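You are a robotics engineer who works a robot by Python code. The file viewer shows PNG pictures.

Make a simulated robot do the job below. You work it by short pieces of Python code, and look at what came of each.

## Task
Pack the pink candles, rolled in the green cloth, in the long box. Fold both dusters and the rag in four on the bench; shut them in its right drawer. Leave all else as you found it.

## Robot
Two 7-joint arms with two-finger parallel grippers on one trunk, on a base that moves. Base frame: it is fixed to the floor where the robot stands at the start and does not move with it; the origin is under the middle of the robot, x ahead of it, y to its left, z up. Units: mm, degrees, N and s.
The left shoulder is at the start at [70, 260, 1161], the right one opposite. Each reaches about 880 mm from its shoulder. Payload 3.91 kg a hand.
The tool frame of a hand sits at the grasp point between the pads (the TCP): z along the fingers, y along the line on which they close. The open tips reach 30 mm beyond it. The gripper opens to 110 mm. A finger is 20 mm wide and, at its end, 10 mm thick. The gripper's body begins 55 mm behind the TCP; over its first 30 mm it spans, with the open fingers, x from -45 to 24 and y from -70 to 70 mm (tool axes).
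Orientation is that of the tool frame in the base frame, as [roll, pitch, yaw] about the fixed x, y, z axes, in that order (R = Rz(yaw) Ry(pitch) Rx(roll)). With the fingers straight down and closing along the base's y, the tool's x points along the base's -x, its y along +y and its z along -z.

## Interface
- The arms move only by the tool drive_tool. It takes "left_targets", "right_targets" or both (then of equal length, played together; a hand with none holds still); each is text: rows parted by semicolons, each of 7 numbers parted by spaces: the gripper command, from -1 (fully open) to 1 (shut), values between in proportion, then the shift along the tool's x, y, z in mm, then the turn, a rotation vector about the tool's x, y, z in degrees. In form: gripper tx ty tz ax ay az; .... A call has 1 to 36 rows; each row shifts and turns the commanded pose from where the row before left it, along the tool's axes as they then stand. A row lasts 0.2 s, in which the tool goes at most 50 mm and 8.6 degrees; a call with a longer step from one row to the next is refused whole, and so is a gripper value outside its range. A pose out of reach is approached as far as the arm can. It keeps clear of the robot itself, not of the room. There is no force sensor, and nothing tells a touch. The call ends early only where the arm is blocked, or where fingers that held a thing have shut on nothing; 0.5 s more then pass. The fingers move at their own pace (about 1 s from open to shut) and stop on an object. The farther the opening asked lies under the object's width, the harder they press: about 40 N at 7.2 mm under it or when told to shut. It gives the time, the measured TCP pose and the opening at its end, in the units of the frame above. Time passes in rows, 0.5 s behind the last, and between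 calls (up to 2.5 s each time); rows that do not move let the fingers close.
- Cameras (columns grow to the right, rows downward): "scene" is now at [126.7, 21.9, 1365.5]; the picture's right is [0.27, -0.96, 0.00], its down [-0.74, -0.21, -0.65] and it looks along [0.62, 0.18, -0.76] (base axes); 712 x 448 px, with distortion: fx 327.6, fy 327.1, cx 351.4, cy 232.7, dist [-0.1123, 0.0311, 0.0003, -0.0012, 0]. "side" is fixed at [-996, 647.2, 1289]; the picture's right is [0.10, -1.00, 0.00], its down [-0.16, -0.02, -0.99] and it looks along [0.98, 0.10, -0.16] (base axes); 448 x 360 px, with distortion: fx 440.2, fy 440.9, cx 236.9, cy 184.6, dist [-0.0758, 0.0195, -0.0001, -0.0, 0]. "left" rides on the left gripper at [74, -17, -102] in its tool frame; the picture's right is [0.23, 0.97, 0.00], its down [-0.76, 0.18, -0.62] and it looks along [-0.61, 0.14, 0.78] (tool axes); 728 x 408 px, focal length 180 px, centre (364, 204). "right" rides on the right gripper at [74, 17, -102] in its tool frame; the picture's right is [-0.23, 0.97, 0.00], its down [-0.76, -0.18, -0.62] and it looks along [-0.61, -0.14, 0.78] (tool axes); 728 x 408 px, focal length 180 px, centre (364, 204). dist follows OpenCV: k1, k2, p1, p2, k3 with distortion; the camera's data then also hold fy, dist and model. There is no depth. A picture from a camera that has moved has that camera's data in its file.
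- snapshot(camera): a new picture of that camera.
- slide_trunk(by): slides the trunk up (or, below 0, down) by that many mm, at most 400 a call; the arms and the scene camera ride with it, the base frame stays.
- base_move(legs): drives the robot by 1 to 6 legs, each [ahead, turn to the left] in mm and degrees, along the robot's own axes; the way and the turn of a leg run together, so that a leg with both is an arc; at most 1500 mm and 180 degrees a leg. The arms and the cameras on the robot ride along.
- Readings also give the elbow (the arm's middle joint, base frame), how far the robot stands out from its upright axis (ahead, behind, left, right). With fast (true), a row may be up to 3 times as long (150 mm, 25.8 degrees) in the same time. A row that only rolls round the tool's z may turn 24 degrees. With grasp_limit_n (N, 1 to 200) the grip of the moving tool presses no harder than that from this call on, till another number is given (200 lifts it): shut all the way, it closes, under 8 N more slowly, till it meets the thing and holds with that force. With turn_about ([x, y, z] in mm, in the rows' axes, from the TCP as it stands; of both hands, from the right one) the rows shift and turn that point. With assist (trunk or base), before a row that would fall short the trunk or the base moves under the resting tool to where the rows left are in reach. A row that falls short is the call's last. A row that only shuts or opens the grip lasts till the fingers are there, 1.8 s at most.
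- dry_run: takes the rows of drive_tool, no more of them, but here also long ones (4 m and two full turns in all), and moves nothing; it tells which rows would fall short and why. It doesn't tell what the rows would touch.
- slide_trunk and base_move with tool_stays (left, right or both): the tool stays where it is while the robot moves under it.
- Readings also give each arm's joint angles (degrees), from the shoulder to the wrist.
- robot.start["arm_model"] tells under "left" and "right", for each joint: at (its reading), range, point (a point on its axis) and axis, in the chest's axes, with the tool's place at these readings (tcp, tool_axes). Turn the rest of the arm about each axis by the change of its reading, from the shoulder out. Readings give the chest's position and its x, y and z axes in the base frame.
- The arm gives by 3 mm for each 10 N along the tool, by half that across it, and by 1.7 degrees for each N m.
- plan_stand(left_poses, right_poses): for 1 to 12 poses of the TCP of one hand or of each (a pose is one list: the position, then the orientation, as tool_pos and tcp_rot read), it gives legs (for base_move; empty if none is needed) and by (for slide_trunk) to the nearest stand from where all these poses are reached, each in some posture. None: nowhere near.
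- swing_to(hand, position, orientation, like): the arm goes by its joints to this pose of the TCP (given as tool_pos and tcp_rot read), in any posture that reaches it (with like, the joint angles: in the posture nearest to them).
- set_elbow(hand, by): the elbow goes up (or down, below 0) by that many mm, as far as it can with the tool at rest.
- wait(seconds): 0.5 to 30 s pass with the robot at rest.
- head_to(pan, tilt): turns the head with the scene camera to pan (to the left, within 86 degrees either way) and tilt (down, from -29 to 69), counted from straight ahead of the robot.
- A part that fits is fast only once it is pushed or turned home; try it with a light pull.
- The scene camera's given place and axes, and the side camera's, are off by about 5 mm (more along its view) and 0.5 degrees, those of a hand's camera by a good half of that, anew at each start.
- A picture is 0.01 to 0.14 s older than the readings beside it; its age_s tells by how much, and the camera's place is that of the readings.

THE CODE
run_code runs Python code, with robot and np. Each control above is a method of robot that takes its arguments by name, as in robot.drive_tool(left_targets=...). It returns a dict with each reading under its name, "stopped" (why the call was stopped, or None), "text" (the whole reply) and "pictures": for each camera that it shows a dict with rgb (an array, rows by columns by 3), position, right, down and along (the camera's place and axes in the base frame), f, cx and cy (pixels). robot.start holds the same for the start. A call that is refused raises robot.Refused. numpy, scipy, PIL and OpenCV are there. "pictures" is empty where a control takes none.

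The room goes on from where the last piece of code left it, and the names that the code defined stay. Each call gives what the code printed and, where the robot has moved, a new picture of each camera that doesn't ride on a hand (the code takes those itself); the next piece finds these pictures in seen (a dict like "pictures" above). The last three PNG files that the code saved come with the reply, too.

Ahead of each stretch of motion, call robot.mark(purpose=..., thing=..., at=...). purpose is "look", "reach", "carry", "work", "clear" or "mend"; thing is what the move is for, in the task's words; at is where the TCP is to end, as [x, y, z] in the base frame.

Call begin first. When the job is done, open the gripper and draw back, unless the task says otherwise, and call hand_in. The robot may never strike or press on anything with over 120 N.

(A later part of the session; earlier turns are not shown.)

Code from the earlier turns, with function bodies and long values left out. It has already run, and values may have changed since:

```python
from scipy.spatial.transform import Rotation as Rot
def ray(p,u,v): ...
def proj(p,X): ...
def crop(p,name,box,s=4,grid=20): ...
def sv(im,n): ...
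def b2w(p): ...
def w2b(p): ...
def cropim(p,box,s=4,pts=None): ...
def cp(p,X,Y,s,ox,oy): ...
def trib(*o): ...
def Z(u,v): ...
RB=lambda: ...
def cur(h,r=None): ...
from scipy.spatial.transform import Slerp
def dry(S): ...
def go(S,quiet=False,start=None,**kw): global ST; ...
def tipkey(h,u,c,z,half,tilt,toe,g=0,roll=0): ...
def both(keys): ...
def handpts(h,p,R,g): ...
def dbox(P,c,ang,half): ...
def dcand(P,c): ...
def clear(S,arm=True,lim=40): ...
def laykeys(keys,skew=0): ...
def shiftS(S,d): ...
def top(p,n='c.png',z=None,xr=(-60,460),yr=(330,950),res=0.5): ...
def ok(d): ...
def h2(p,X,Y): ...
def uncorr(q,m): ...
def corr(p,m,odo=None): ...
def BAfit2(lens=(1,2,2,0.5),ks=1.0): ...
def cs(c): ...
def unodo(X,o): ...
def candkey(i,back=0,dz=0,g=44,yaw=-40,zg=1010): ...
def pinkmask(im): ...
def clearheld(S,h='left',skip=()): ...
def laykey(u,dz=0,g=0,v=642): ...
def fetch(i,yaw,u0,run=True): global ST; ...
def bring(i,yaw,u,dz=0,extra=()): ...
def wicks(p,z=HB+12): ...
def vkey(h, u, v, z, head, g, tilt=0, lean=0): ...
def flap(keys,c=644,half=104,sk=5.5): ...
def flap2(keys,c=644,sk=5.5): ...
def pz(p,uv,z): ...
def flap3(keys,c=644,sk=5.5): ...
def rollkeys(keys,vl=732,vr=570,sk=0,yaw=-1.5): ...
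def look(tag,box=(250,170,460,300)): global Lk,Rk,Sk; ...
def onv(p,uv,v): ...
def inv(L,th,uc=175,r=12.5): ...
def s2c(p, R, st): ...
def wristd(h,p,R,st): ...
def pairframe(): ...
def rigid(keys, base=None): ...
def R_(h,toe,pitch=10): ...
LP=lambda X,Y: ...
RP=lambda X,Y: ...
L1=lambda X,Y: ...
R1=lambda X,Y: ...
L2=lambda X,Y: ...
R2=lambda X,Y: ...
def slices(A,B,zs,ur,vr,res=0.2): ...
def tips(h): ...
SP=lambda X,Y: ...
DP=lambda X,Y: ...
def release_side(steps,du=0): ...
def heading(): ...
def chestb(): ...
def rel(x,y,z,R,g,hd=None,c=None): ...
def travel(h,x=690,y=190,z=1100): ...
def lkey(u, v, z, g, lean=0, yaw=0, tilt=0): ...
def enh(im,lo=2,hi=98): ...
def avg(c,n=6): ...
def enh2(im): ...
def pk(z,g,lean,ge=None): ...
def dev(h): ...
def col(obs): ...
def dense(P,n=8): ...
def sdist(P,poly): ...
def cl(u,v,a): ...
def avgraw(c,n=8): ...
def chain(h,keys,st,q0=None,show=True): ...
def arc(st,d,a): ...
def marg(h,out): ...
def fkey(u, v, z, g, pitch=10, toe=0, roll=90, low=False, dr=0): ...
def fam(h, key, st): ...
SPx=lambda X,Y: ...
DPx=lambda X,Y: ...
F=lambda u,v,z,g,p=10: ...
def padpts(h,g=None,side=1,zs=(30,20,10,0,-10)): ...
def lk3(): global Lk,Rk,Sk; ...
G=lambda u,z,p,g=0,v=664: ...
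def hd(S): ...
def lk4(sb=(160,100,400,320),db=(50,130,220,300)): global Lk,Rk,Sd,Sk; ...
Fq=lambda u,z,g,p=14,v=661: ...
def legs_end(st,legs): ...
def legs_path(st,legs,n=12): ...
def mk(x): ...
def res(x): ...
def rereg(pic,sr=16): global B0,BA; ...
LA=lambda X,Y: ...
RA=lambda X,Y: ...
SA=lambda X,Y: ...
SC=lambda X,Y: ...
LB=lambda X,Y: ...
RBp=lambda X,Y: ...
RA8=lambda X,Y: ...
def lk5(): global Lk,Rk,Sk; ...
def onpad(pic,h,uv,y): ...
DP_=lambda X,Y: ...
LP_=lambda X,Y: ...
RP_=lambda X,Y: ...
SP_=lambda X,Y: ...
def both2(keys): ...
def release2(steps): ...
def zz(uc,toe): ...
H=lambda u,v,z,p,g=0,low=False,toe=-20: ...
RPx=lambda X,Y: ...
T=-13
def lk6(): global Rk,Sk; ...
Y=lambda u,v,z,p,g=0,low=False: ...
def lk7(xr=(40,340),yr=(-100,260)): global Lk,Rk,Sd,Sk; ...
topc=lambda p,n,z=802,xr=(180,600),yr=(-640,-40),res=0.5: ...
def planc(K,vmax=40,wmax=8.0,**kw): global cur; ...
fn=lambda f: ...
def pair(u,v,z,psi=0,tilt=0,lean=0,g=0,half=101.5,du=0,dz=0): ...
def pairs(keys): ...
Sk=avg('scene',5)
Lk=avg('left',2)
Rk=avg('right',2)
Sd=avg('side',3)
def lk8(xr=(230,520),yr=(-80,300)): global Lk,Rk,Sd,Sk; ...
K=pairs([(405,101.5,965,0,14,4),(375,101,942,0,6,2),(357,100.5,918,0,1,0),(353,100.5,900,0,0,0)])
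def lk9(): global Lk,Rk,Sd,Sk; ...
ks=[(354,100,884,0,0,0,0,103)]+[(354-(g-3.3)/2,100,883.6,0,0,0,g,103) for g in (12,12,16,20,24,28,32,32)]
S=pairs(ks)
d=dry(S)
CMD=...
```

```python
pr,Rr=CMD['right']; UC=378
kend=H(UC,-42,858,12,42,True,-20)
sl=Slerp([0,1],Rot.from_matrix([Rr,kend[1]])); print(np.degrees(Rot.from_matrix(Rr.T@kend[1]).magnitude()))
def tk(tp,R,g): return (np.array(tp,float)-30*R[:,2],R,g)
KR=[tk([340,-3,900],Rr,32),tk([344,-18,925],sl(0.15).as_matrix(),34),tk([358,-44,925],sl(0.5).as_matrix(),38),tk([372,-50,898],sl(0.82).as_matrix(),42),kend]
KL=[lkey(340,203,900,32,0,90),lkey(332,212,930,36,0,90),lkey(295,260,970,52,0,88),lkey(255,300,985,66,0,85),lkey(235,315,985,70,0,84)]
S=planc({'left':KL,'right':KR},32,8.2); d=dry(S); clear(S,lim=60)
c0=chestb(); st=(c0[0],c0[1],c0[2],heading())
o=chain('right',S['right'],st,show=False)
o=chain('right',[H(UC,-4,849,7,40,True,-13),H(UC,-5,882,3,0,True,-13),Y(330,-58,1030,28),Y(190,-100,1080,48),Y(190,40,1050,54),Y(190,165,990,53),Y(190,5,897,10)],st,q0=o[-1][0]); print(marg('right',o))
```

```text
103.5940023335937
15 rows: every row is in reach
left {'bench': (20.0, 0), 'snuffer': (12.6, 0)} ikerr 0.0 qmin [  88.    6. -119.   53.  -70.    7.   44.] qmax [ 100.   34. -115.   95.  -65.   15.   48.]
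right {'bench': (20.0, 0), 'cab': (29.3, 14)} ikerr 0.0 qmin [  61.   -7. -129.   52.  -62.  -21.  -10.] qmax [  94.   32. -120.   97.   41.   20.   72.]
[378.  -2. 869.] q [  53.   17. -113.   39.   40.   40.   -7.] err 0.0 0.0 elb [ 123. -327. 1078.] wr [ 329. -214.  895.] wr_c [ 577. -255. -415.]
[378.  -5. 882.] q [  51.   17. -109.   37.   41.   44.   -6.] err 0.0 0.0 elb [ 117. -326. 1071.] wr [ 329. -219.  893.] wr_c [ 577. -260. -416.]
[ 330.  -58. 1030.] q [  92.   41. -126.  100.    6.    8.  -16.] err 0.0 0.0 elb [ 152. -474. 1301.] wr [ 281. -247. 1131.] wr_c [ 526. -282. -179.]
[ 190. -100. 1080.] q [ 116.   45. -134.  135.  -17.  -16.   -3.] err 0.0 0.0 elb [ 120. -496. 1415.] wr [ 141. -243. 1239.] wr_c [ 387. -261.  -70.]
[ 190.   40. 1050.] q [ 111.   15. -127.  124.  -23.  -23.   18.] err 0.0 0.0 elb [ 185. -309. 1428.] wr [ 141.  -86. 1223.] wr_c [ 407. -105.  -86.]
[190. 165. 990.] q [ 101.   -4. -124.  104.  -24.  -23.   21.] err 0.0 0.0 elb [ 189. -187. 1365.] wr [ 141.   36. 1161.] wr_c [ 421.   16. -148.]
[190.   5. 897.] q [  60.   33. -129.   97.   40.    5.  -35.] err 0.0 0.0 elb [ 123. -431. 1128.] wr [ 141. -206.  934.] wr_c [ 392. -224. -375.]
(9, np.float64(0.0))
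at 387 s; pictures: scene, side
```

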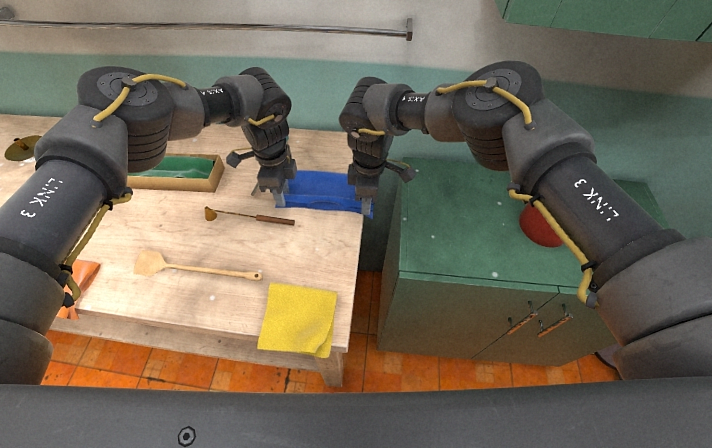

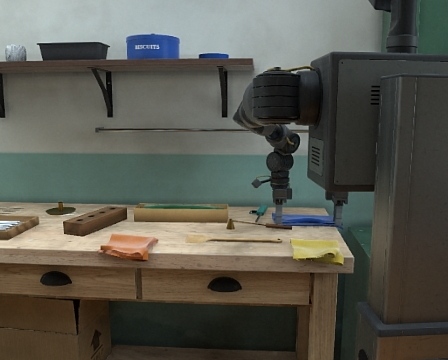

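```python
robot.mark(purpose='clear',thing='blue rag',at=b2w(S['right'][2][0]).tolist())
robot.mark(purpose='reach',thing='blue rag (end of the strip)',at=b2w([372,-32,885]).tolist())
go(S,start=CMD); CMD={h:S[h][-1][:2] for h in S}; dev('right')
Rk=avg('right',3); Sk=avg('scene',4); Sd=avg('side',5)
sv(cropim(Rk,(200,0,540,240),4,[b2w([u,0.5,z]) for u in range(200,520,20) for z in (880,835)]+padpts('right')),'a.png'); top(Sk,'b.png',z=884,xr=(260,480),yr=(-80,260),res=0.28); crop(Sd,'c.png',(260,195,365,245),12,10)
```

```text
left [ 234.9  314.8 1015. ] z [  -0.   -0. -100.] x [10. 99. -0.] gap 68.9 q [ 102.   33. -117.   95.  -68.    8.   48.] elb [  65.  459. 1362.]
right [367.1 -64.5 884.6] z [ 34.  92. -19.] x [ 94. -34.   7.] gap 41.4 q [  60.   27. -119.   61.   35.   22.  -15.] elb [ 136. -392. 1119.]
t 390.1 stopped None chest [-275.1  -31.2 1309.4]
right dpos [-0.6  0.7  0.2] drot(bench axes) [ 0.2 -0.1 -0.1] tip [377.4 -37.  878.8] gap 41.4
at 390 s; pictures: scene, side, a.png, b.png, c.png
```

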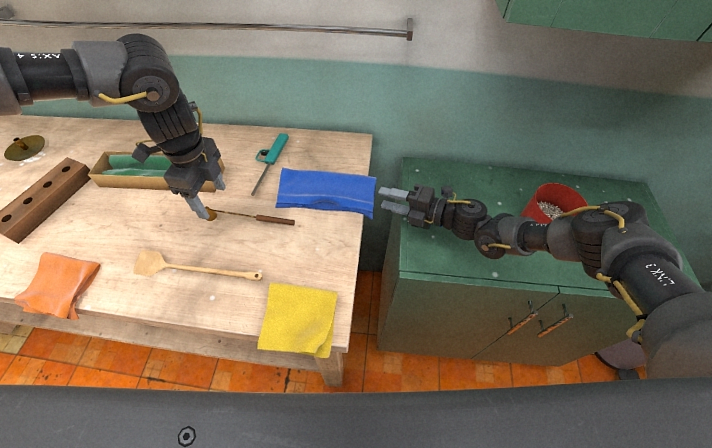

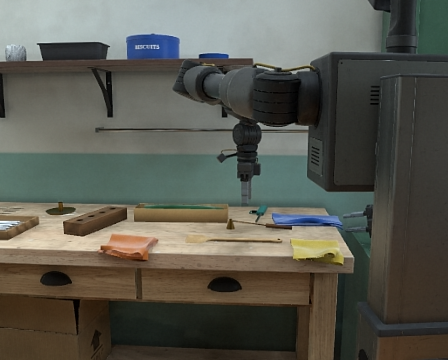

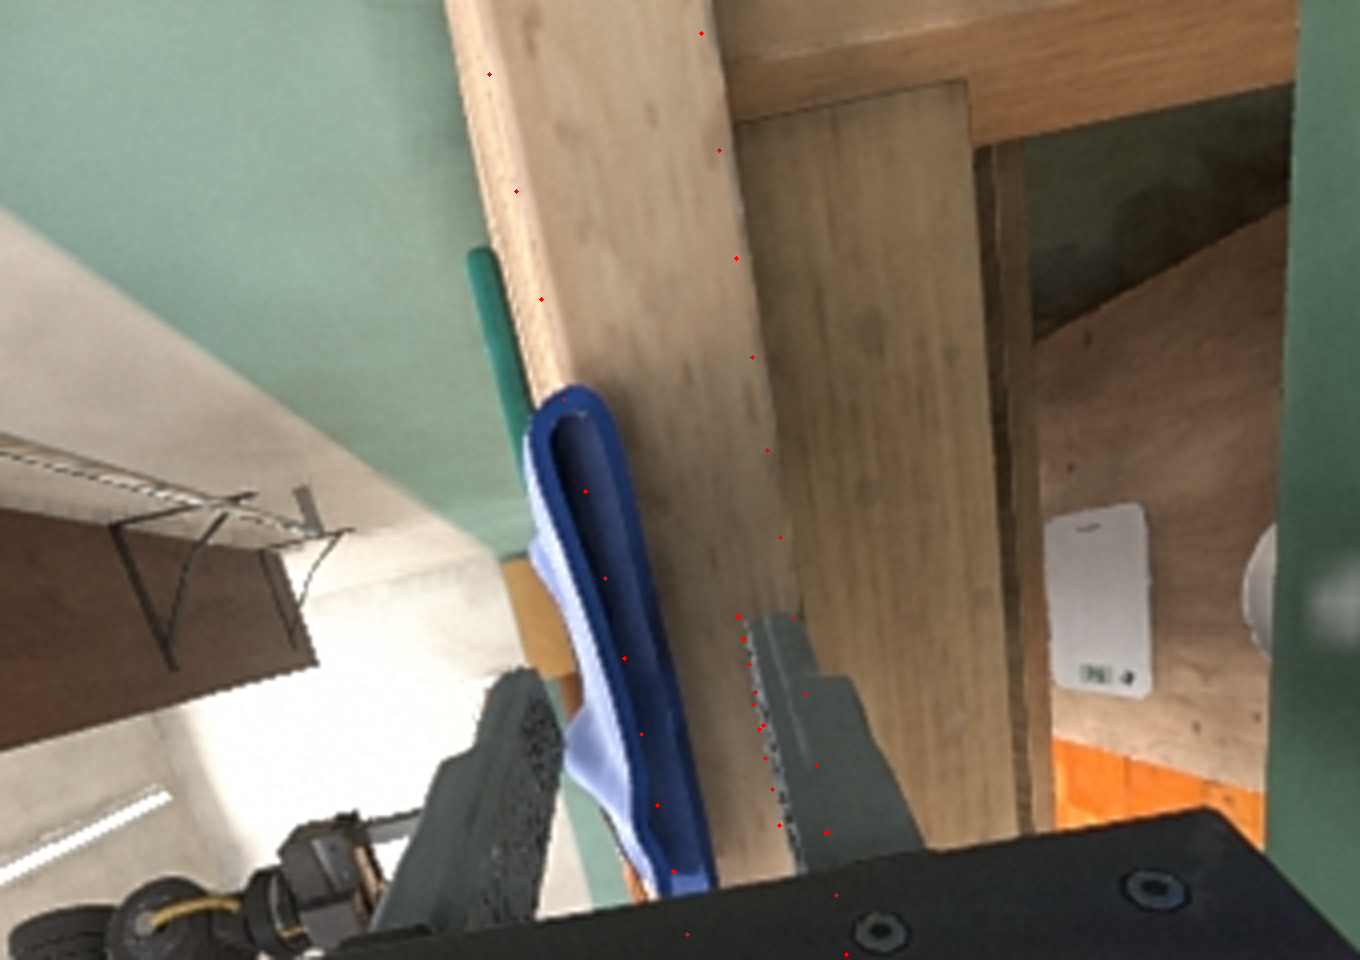

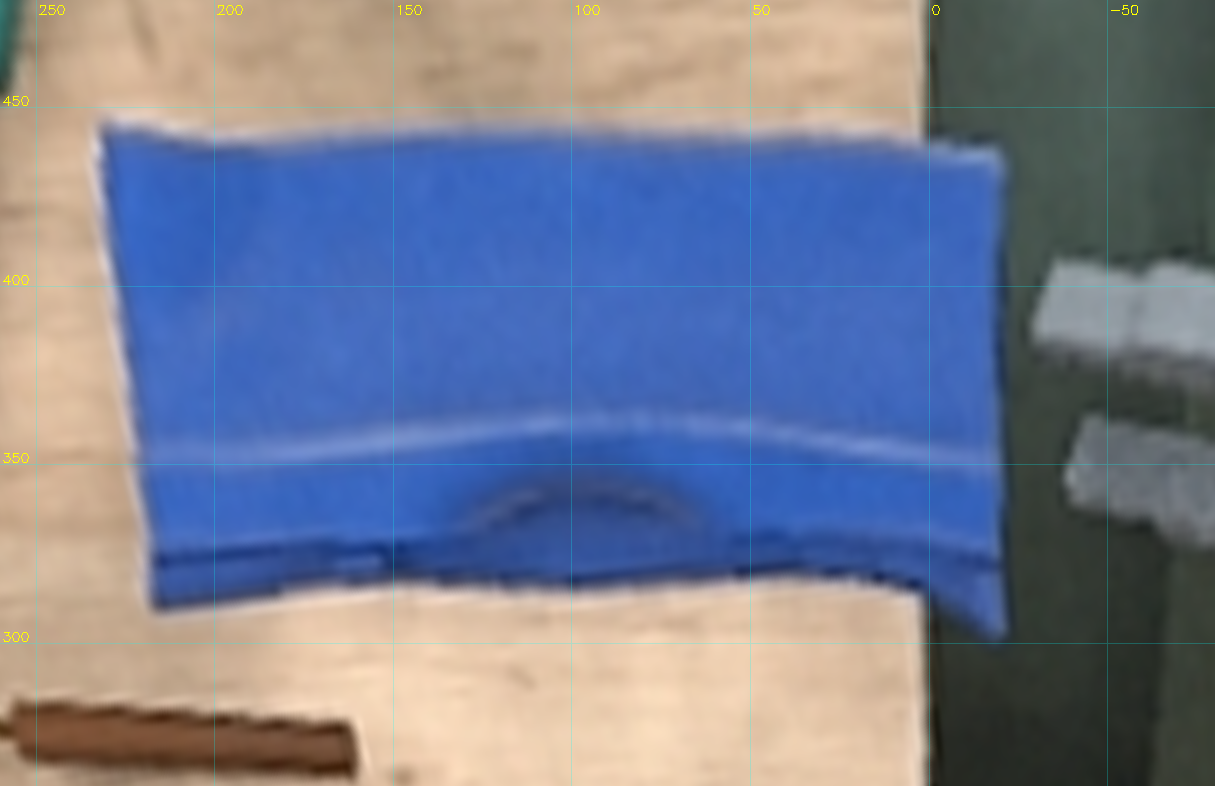

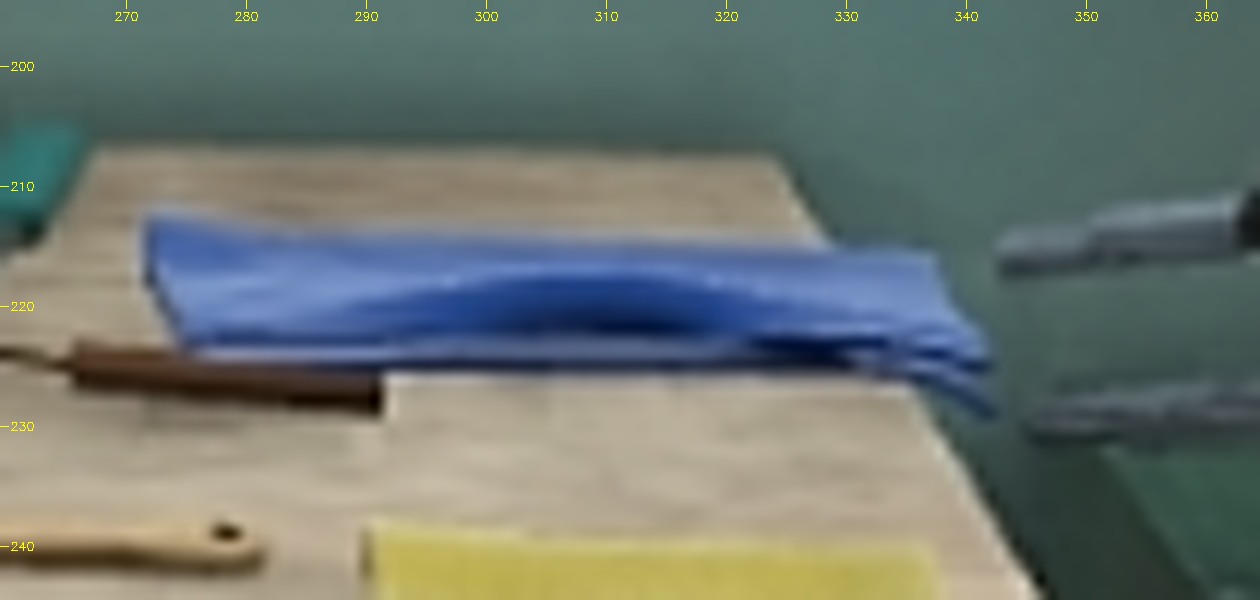

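```python
UC=376
S={'right':[H(UC+1,-24,859,10,42,True,-17),H(UC,-10,861,8,40,True,-14),H(UC,-4,863,7,38,True,T),H(UC,-4,868,6,32,True,T),H(UC,-4.4,874,5,24,True,T),H(UC,-4.6,879,4,16,True,T),H(UC,-4.5,880.5,3,8,True,T),H(UC,-4.5,882,3,0,True,T),H(UC,-4.5,882,3,0,True,T)]}
d=dry(S); clear(S,lim=30)
if ok(d['text']):
    go(S,start=CMD); CMD['right']=S['right'][-1][:2]; dev('right')
    Rk=avg('right',3); Sk=avg('scene',4)
    sv(cropim(Rk,(300,70,450,220),7,padpts('right')),'a.png'); sv(cropim(Sk,(350,160,410,225),16,padpts('right')),'b.png')
```

```text
9 rows: every row is in reach
right {'bench': (1.8, 3), 'cab': (21.9, 8)} ikerr 0.0 qmin [  51.   18. -117.   40.   36.   28.  -13.] qmax [  58.   24. -107.   55.   38.   43.   -9.]
left [ 234.6  315.5 1015.2] z [  -0.   -0. -100.] x [10. 99. -0.] gap 68.9 q [ 102.   33. -117.   95.  -68.    8.   48.] elb [  65.  460. 1362.]
right [368.6 -33.1 884. ] z [22. 97. -5.] x [ 97. -22.   1.] gap 4.8 q [  52.   18. -107.   41.   38.   43.   -9.] elb [ 118. -335. 1073.]
t 392.0 stopped None chest [-275.4  -31.2 1309.4]
right dpos [-0.6  0.6  0.5] drot(bench axes) [0.2 0.2 0. ] tip [375.4  -3.9 882.5] gap 4.8
at 392 s; pictures: scene, side, a.png, b.png
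```

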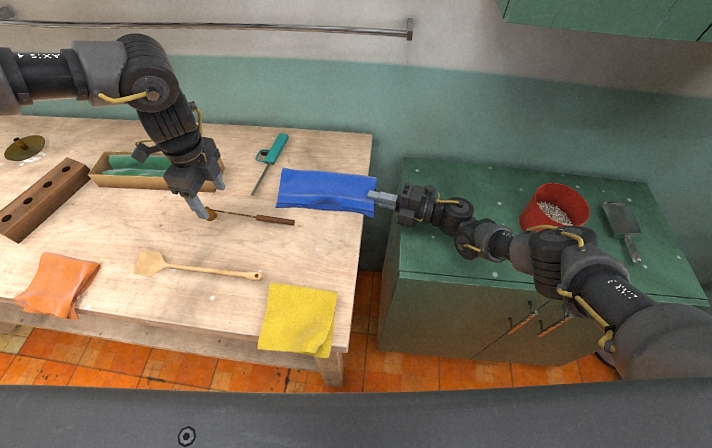

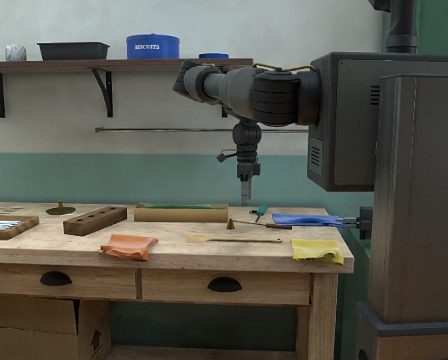

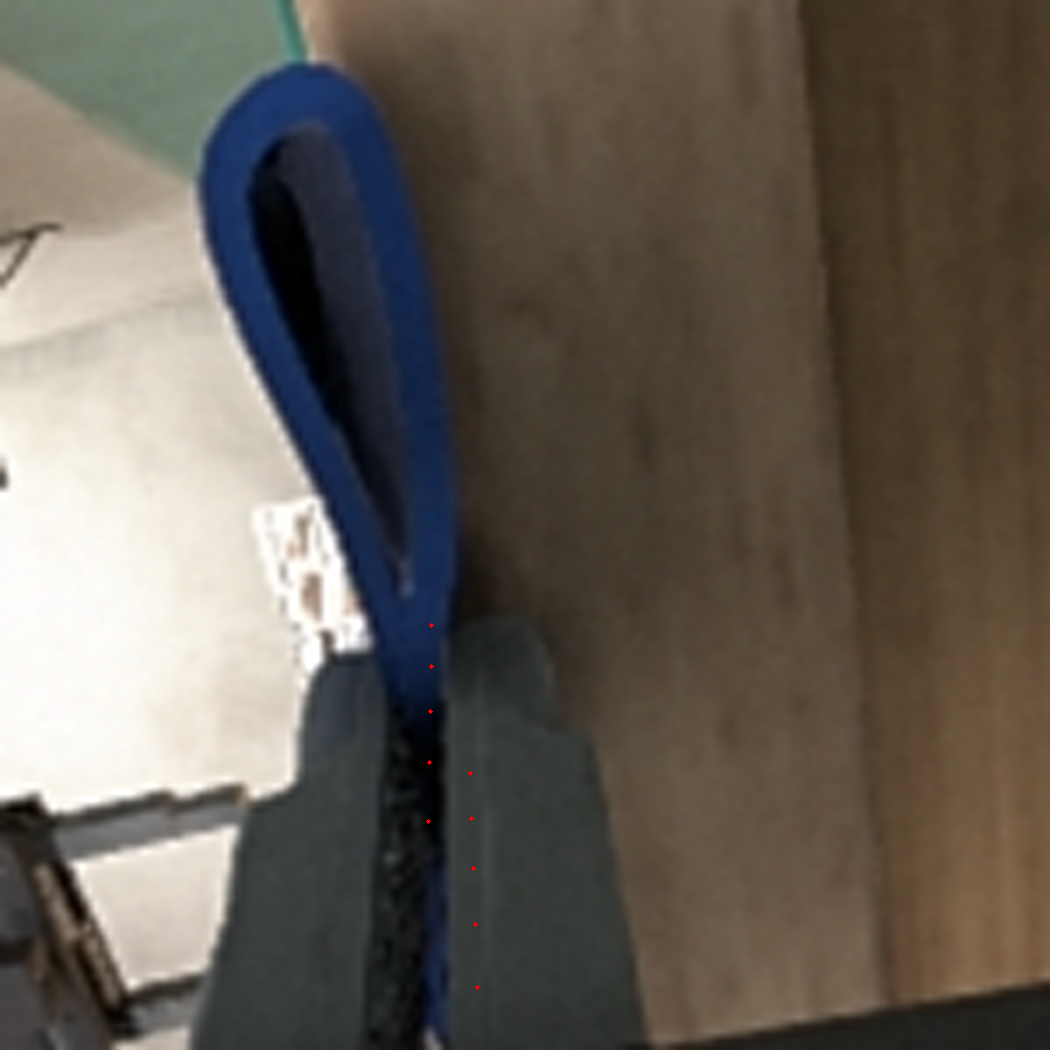

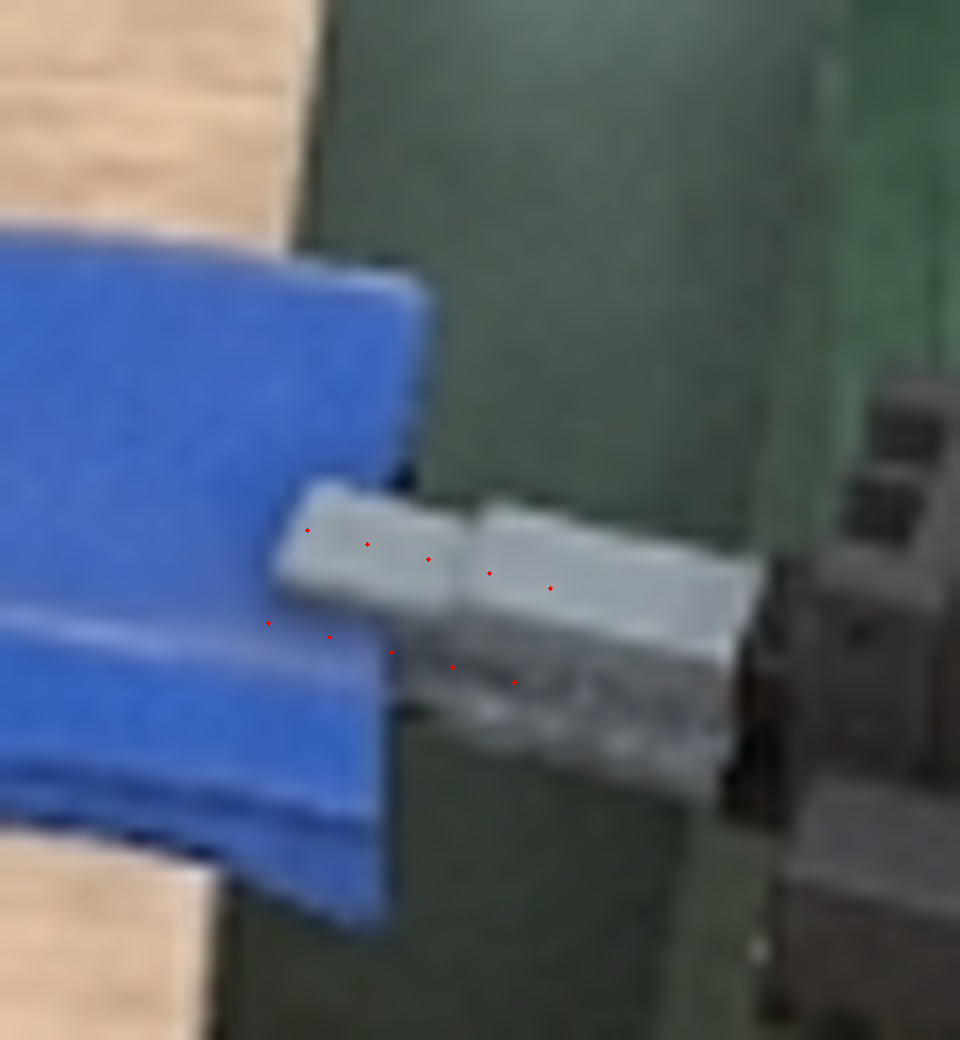

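```python
S=planc({'right':[Y(376,-26,928,12),Y(373,-54,1015,28),Y(348,-85,1085,42),Y(272,-100,1088,46),Y(190,-95,1068,48)]},30,7); d=dry(S); clear(S,lim=60)
if ok(d['text']):
    robot.mark(purpose='work',thing='blue rag (second fold)',at=b2w([185,-22,905]).tolist())
    go(S,start=CMD); CMD['right']=S['right'][-1][:2]
    Rk=cs('right'); Sk=cs('scene'); Lk=cs('left'); Sd=avg('side',2)
    sv(np.vstack([cropim(Rk,(0,0,728,408),2),cropim(Lk,(0,0,728,408),2)]),'a.png'); crop(Sk,'b.png',(260,130,500,330),5,20)
```

```text
15 rows: every row is in reach
right {'bench': (11.3, 0), 'cab': (38.7, 0), 'upper': (43.6, 7)} ikerr 0.0 qmin [  56.   22. -135.   50.  -15.  -17.  -14.] qmax [ 116.   44. -112.  135.   36.   37.   -4.]
left [ 234.8  315.6 1015. ] z [  -0.   -0. -100.] x [10. 99. -0.] gap 68.9 q [ 102.   33. -117.   95.  -68.    8.   48.] elb [  65.  460. 1362.]
right [ 182.2 -114.2 1090.6] z [ 22.  65. -73.] x [ 98. -15.  16.] gap 4.8 q [ 108.   47. -124.  135.  -24.  -17.   -3.] elb [ 125. -504. 1380.]
t 395.4 stopped None chest [-275.   -31.  1309.2]
at 396 s; pictures: scene, side, a.png, b.png
```

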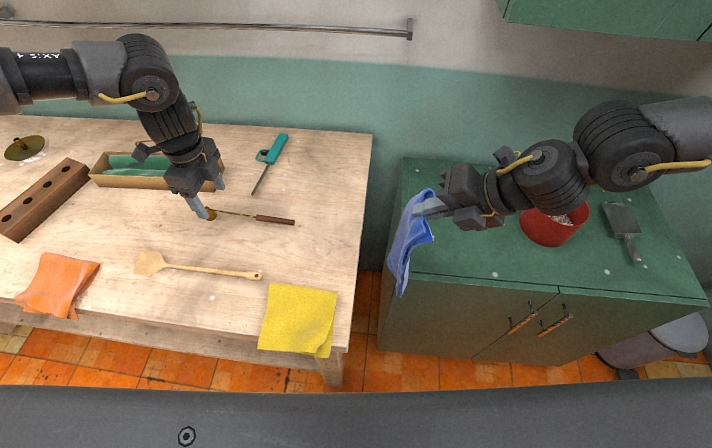

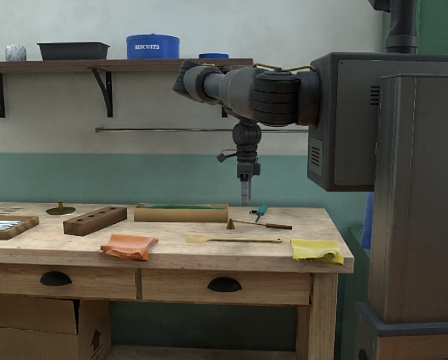

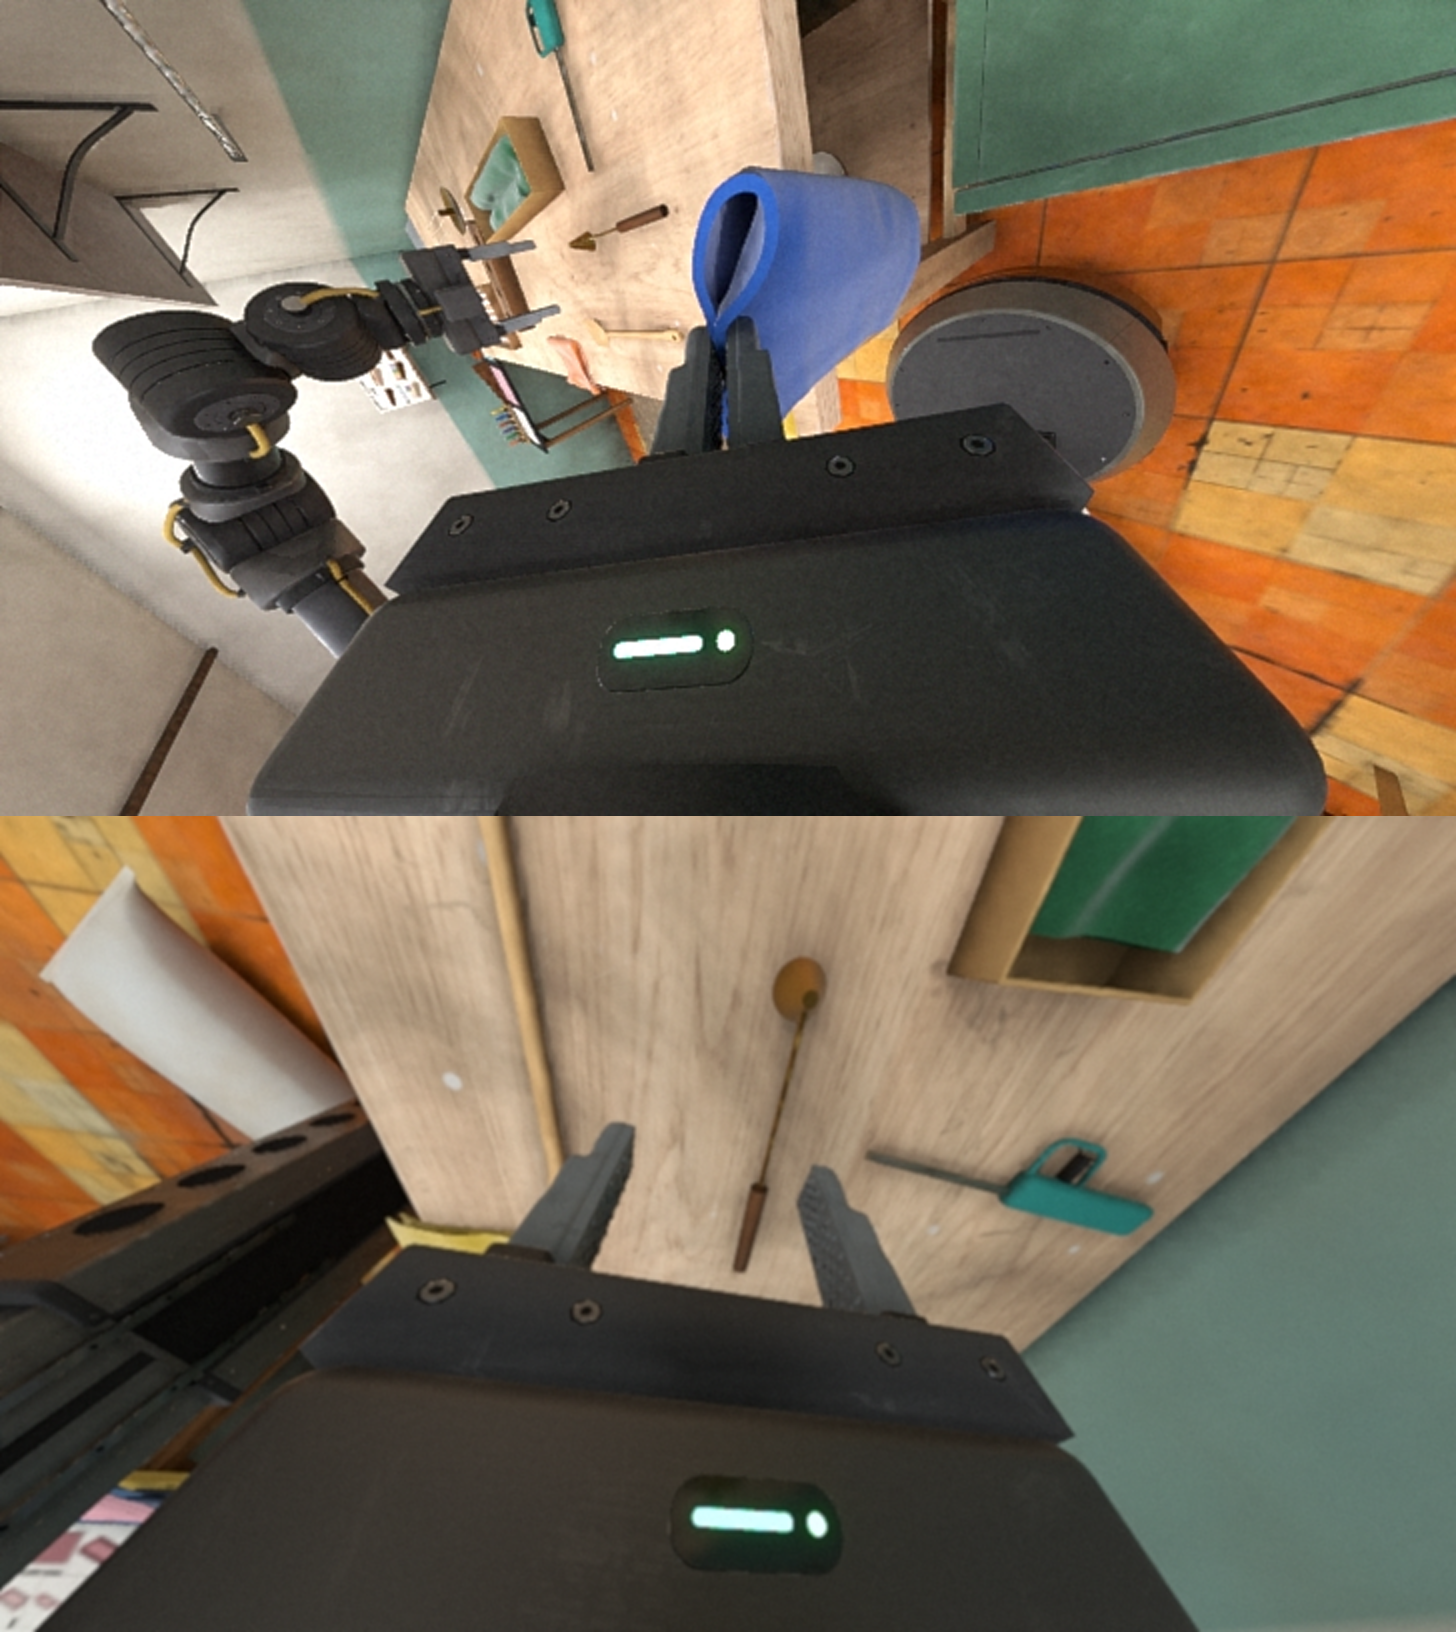

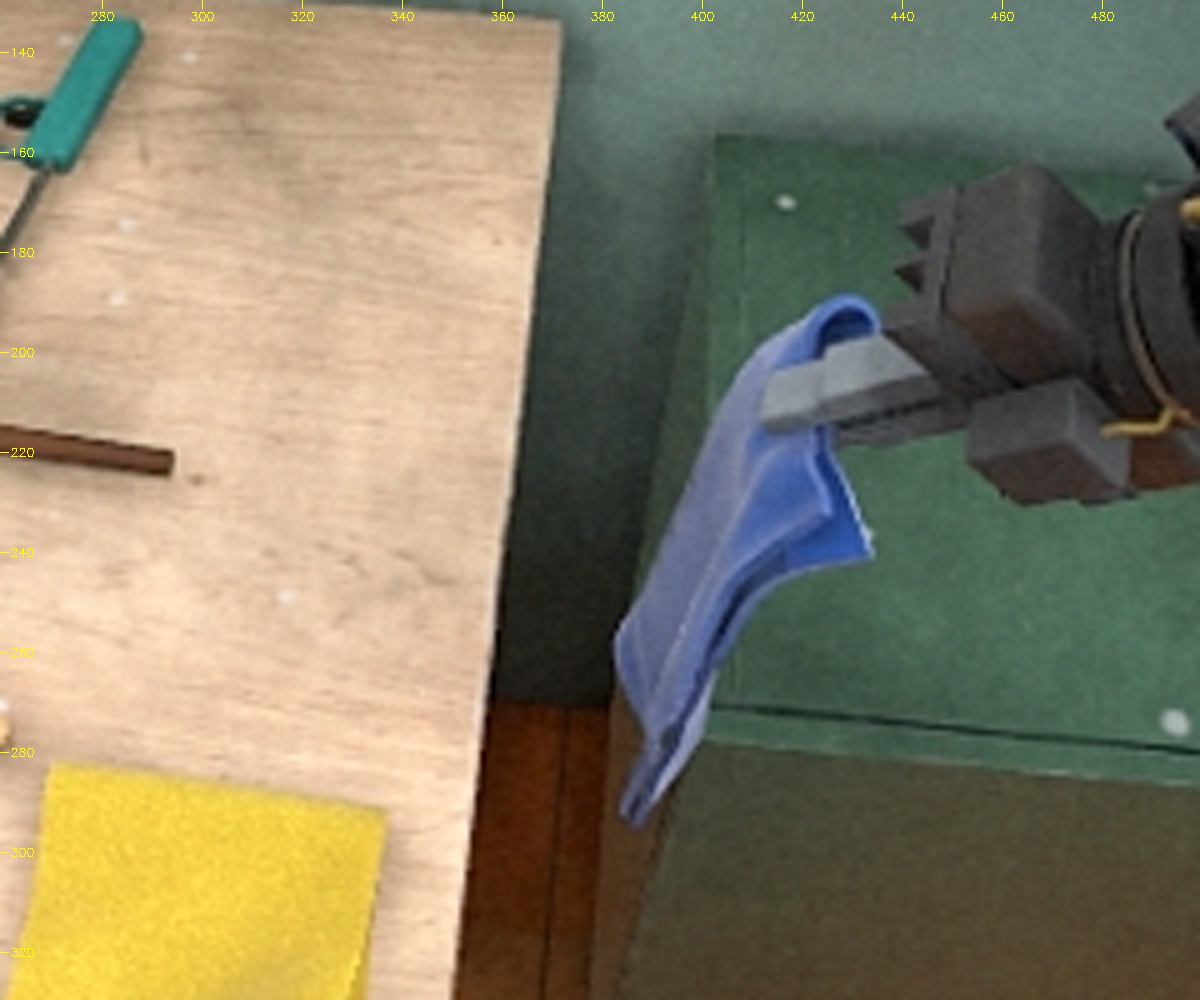

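```python
Sk=avg('scene',4); Rk=avg('right',3); Sd=avg('side',4)
crop(Sd,'a.png',(330,170,390,270),10,10); crop(Rk,'b.png',(330,70,480,230),7,10); crop(Sk,'c.png',(370,180,450,305),9,10)
for uv in ((383,260),(387,295)):
    o,w=ray(Sk,*uv); o=w2b(o); w=RB().T@w
    print([(o+w*(z-o[2])/w[2]).round().tolist() for z in (830,850,870)])
```

```text
[[223.0, -56.0, 830.0], [212.0, -55.0, 850.0], [201.0, -54.0, 870.0]]
[[135.0, -71.0, 830.0], [127.0, -69.0, 850.0], [118.0, -68.0, 870.0]]
at 399 s; pictures: a.png, b.png, c.png
```

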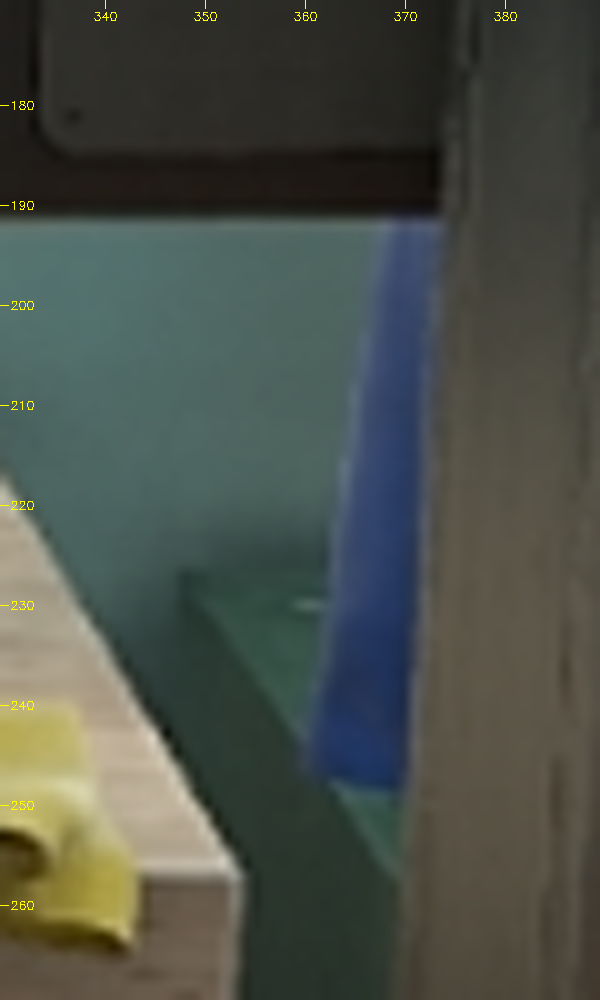

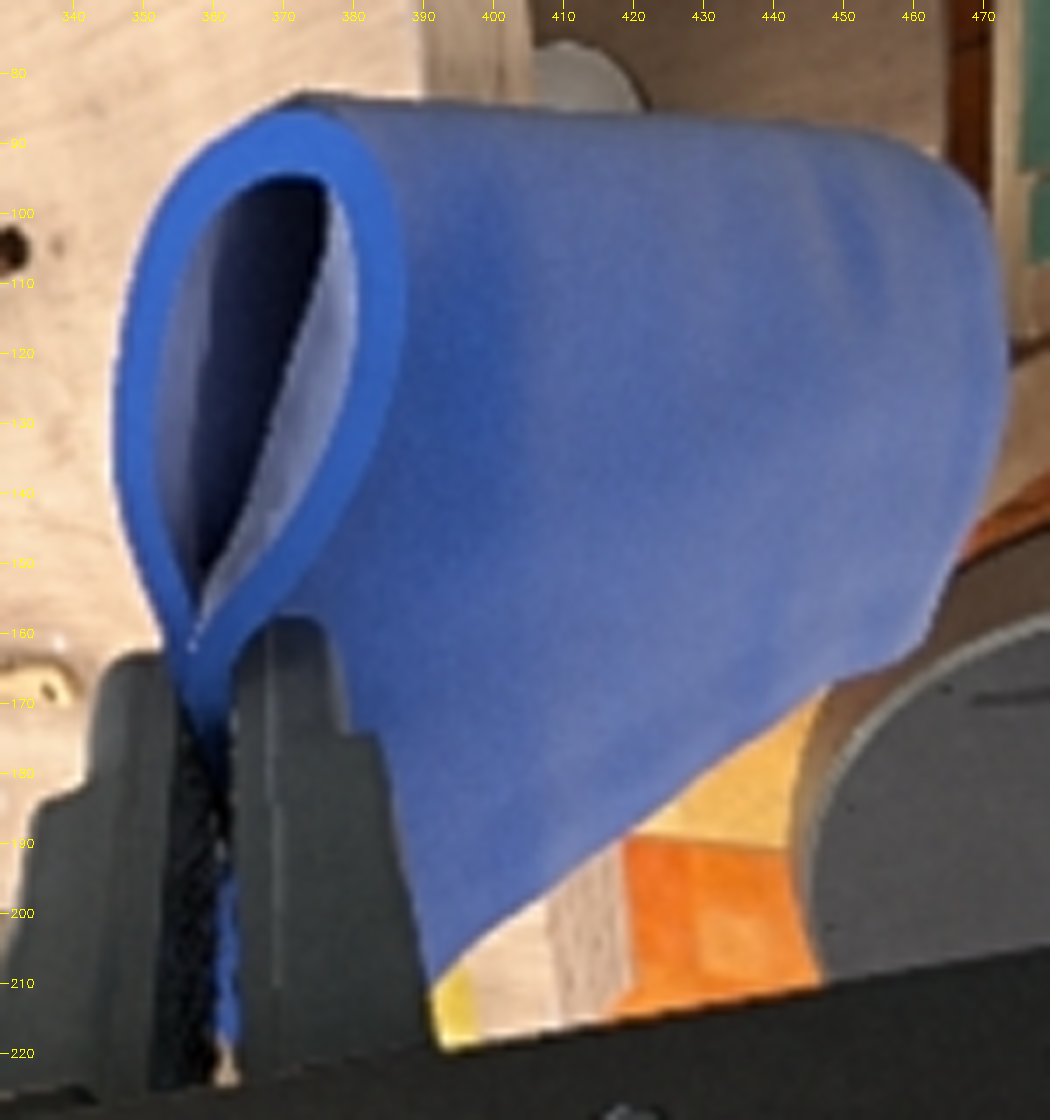

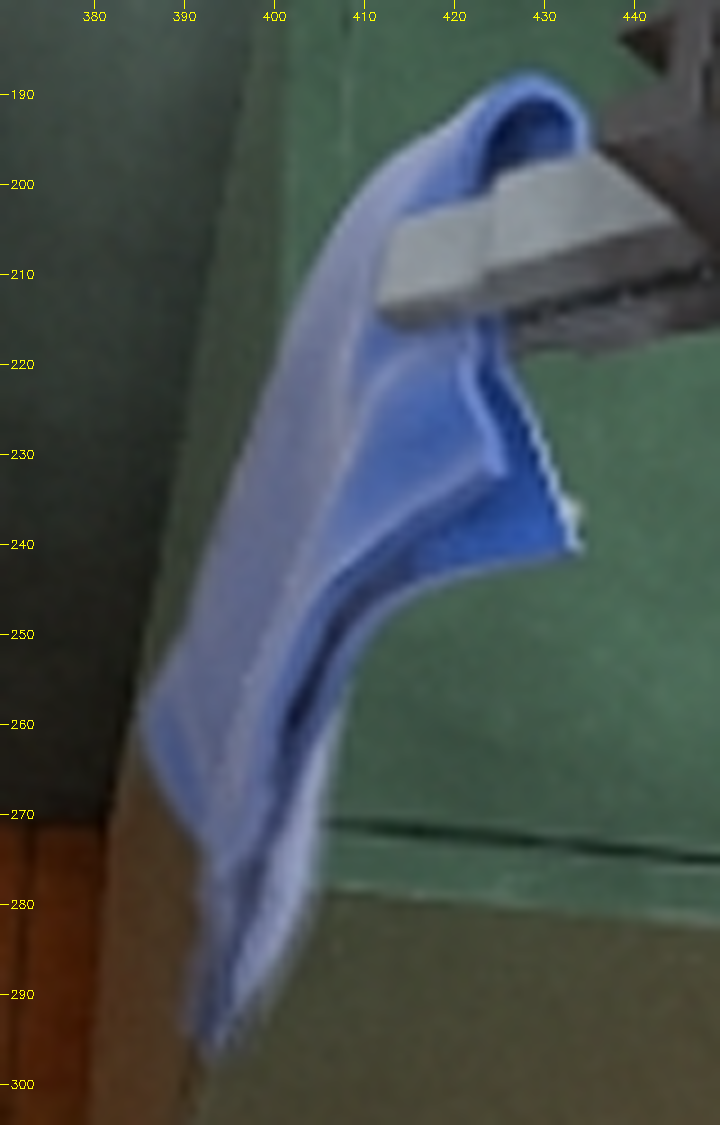

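```python
S=planc({'right':[Y(193,-40,1060,50),Y(195,30,1042,54),Y(195,84,1015,57),Y(195,122,985,58)]},24,6); d=dry(S); clear(S); hd({'left':[(*cur('left'),70)]*len(S['right']),'right':S['right']})
def lk7(xr=(60,320),yr=(-100,240)):
    global Rk,Sk,Lk,Sd
    Rk=avg('right',2); Sk=avg('scene',3); Sd=avg('side',3)
    sv(cropim(Rk,(100,0,728,300),2),'a.png'); top(Sk,'b.png',z=884,xr=xr,yr=yr,res=0.33); crop(Sd,'c.png',(260,170,380,270),9,10)
if ok(d['text']):
    go(S,start=CMD); CMD['right']=S['right'][-1][:2]; lk7()
```

```text
11 rows: every row is in reach
right {} ikerr 0.0 qmin [ 100.    2. -124.  108.  -32.  -23.   -2.] qmax [ 108.   44. -120.  134.  -24.  -18.   20.]
hand-hand [347, 324, 300, 277, 255, 233, 213, 193, 172, 153, 145]
left [ 234.8  315.7 1014.9] z [  -0.   -0. -100.] x [10. 99. -0.] gap 68.9 q [ 102.   33. -117.   95.  -68.    8.   48.] elb [  65.  460. 1362.]
right [ 188.1  107.4 1009.5] z [ 22.  52. -82.] x [ 97. -12.  19.] gap 4.8 q [ 100.    2. -121.  108.  -32.  -23.   19.] elb [ 198. -220. 1358.]
t 401.7 stopped None chest [-274.9  -30.9 1309.4]
at 403 s; pictures: scene, side, a.png, b.png, c.png
```

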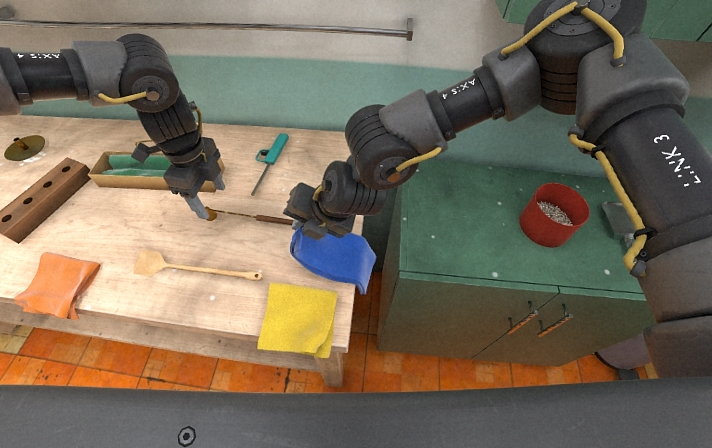

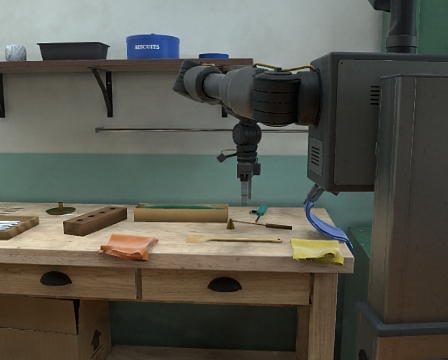

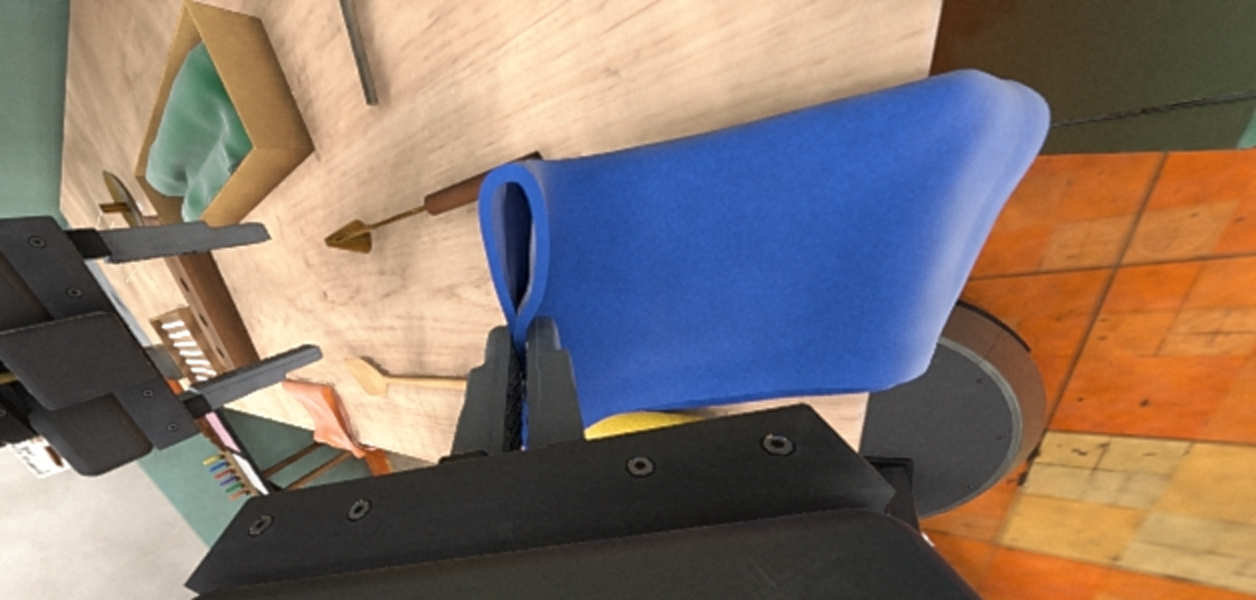

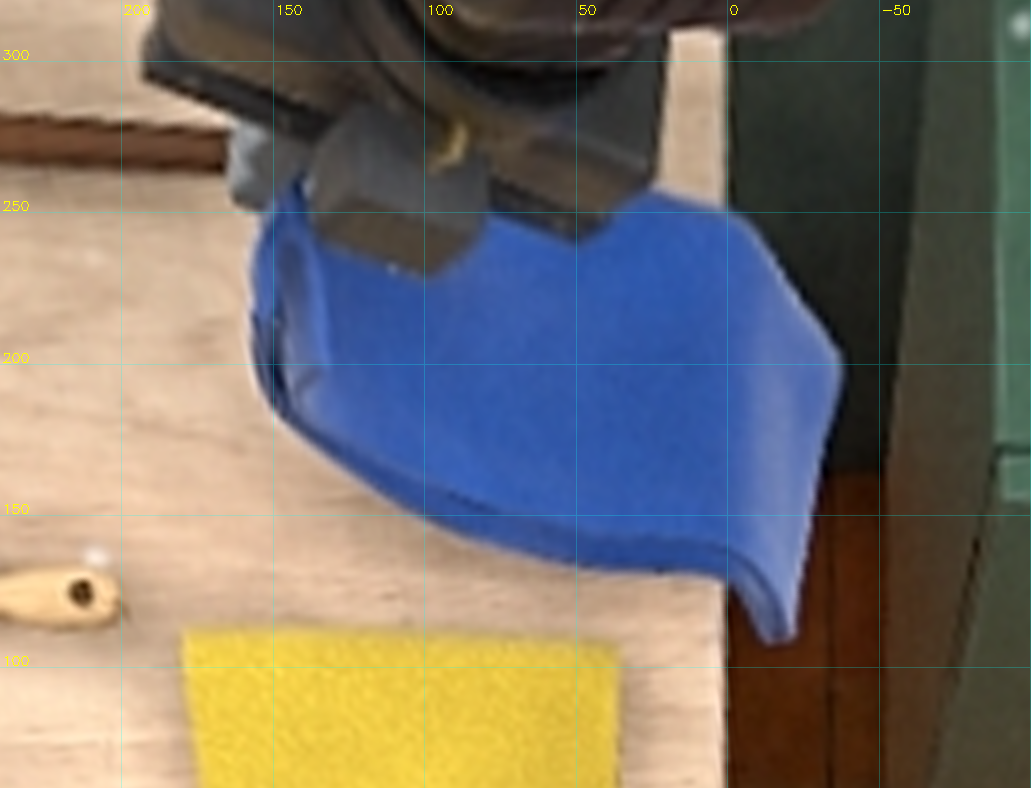

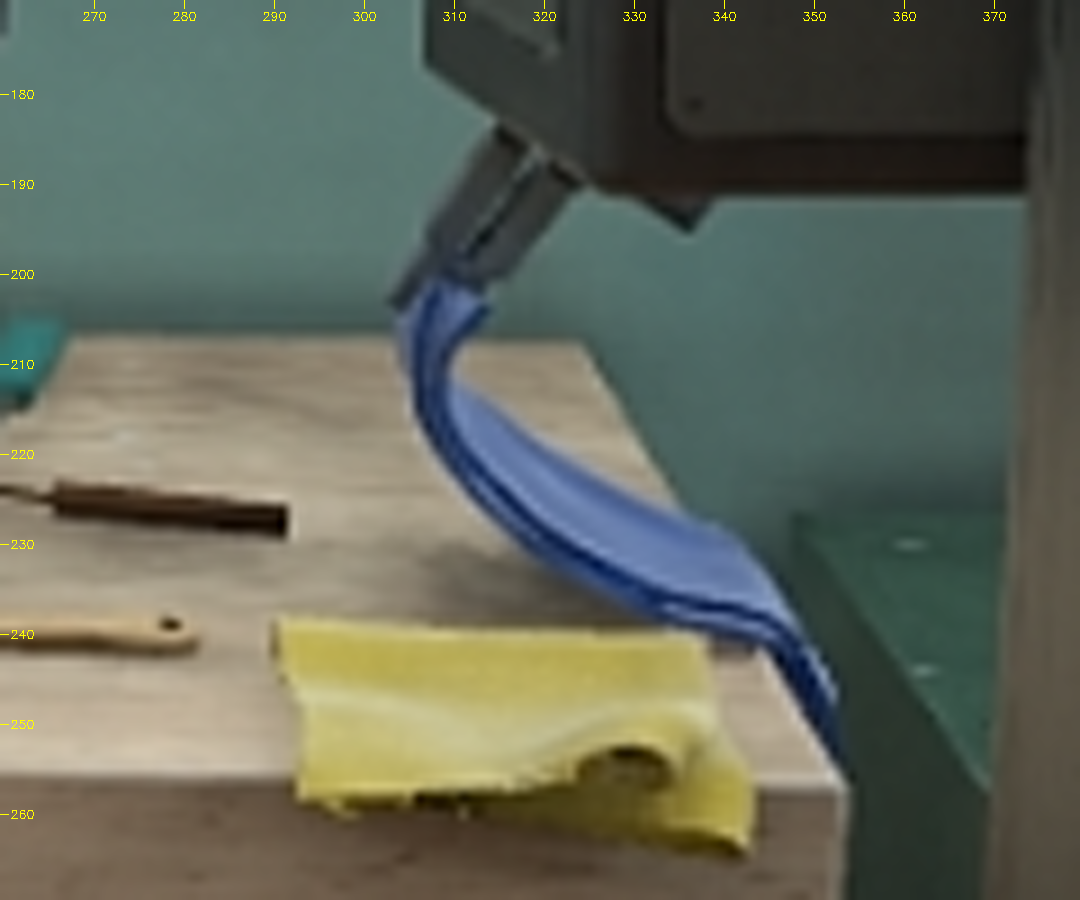

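```python
def tv(X,Y,xr=(60,320),yr=(-100,240),res=0.33,z=884): return proj(Sk,b2w([xr[1]-Y*res,yr[1]-X*res,z]))[0]
print(w2b(Sk['position']))
for X,Y_ in ((778,642),(843,372)):
    o,w=ray(Sk,*tv(X,Y_)); o=w2b(o); w=RB().T@w
    print([(o+w*(z-o[2])/w[2]).round().tolist() for z in (830,840,850,860,870)])
print(trib((Sk,*tv(778,642)),(Sd,*cp(Sd,835,765,9,260,170))))
print(trib((Sk,*tv(843,372)),(Rk,*cp(Rk,1048,115,2,100,0))))
crop(Sd,'a.png',(325,215,375,270),18,10)
```

```text
[-158.7  -20.4 1512.2]
[[131.0, -16.0, 830.0], [127.0, -16.0, 840.0], [123.0, -17.0, 850.0], [118.0, -17.0, 860.0], [114.0, -17.0, 870.0]]
[[228.0, -40.0, 830.0], [222.0, -39.0, 840.0], [217.0, -39.0, 850.0], [211.0, -39.0, 860.0], [205.0, -39.0, 870.0]]
(array([123.9, -20.2, 844.5]), [3.8, 3.8])
(array([228.6, -39.4, 828.3]), [0.4, 0.4])
at 403 s; pictures: a.png
```

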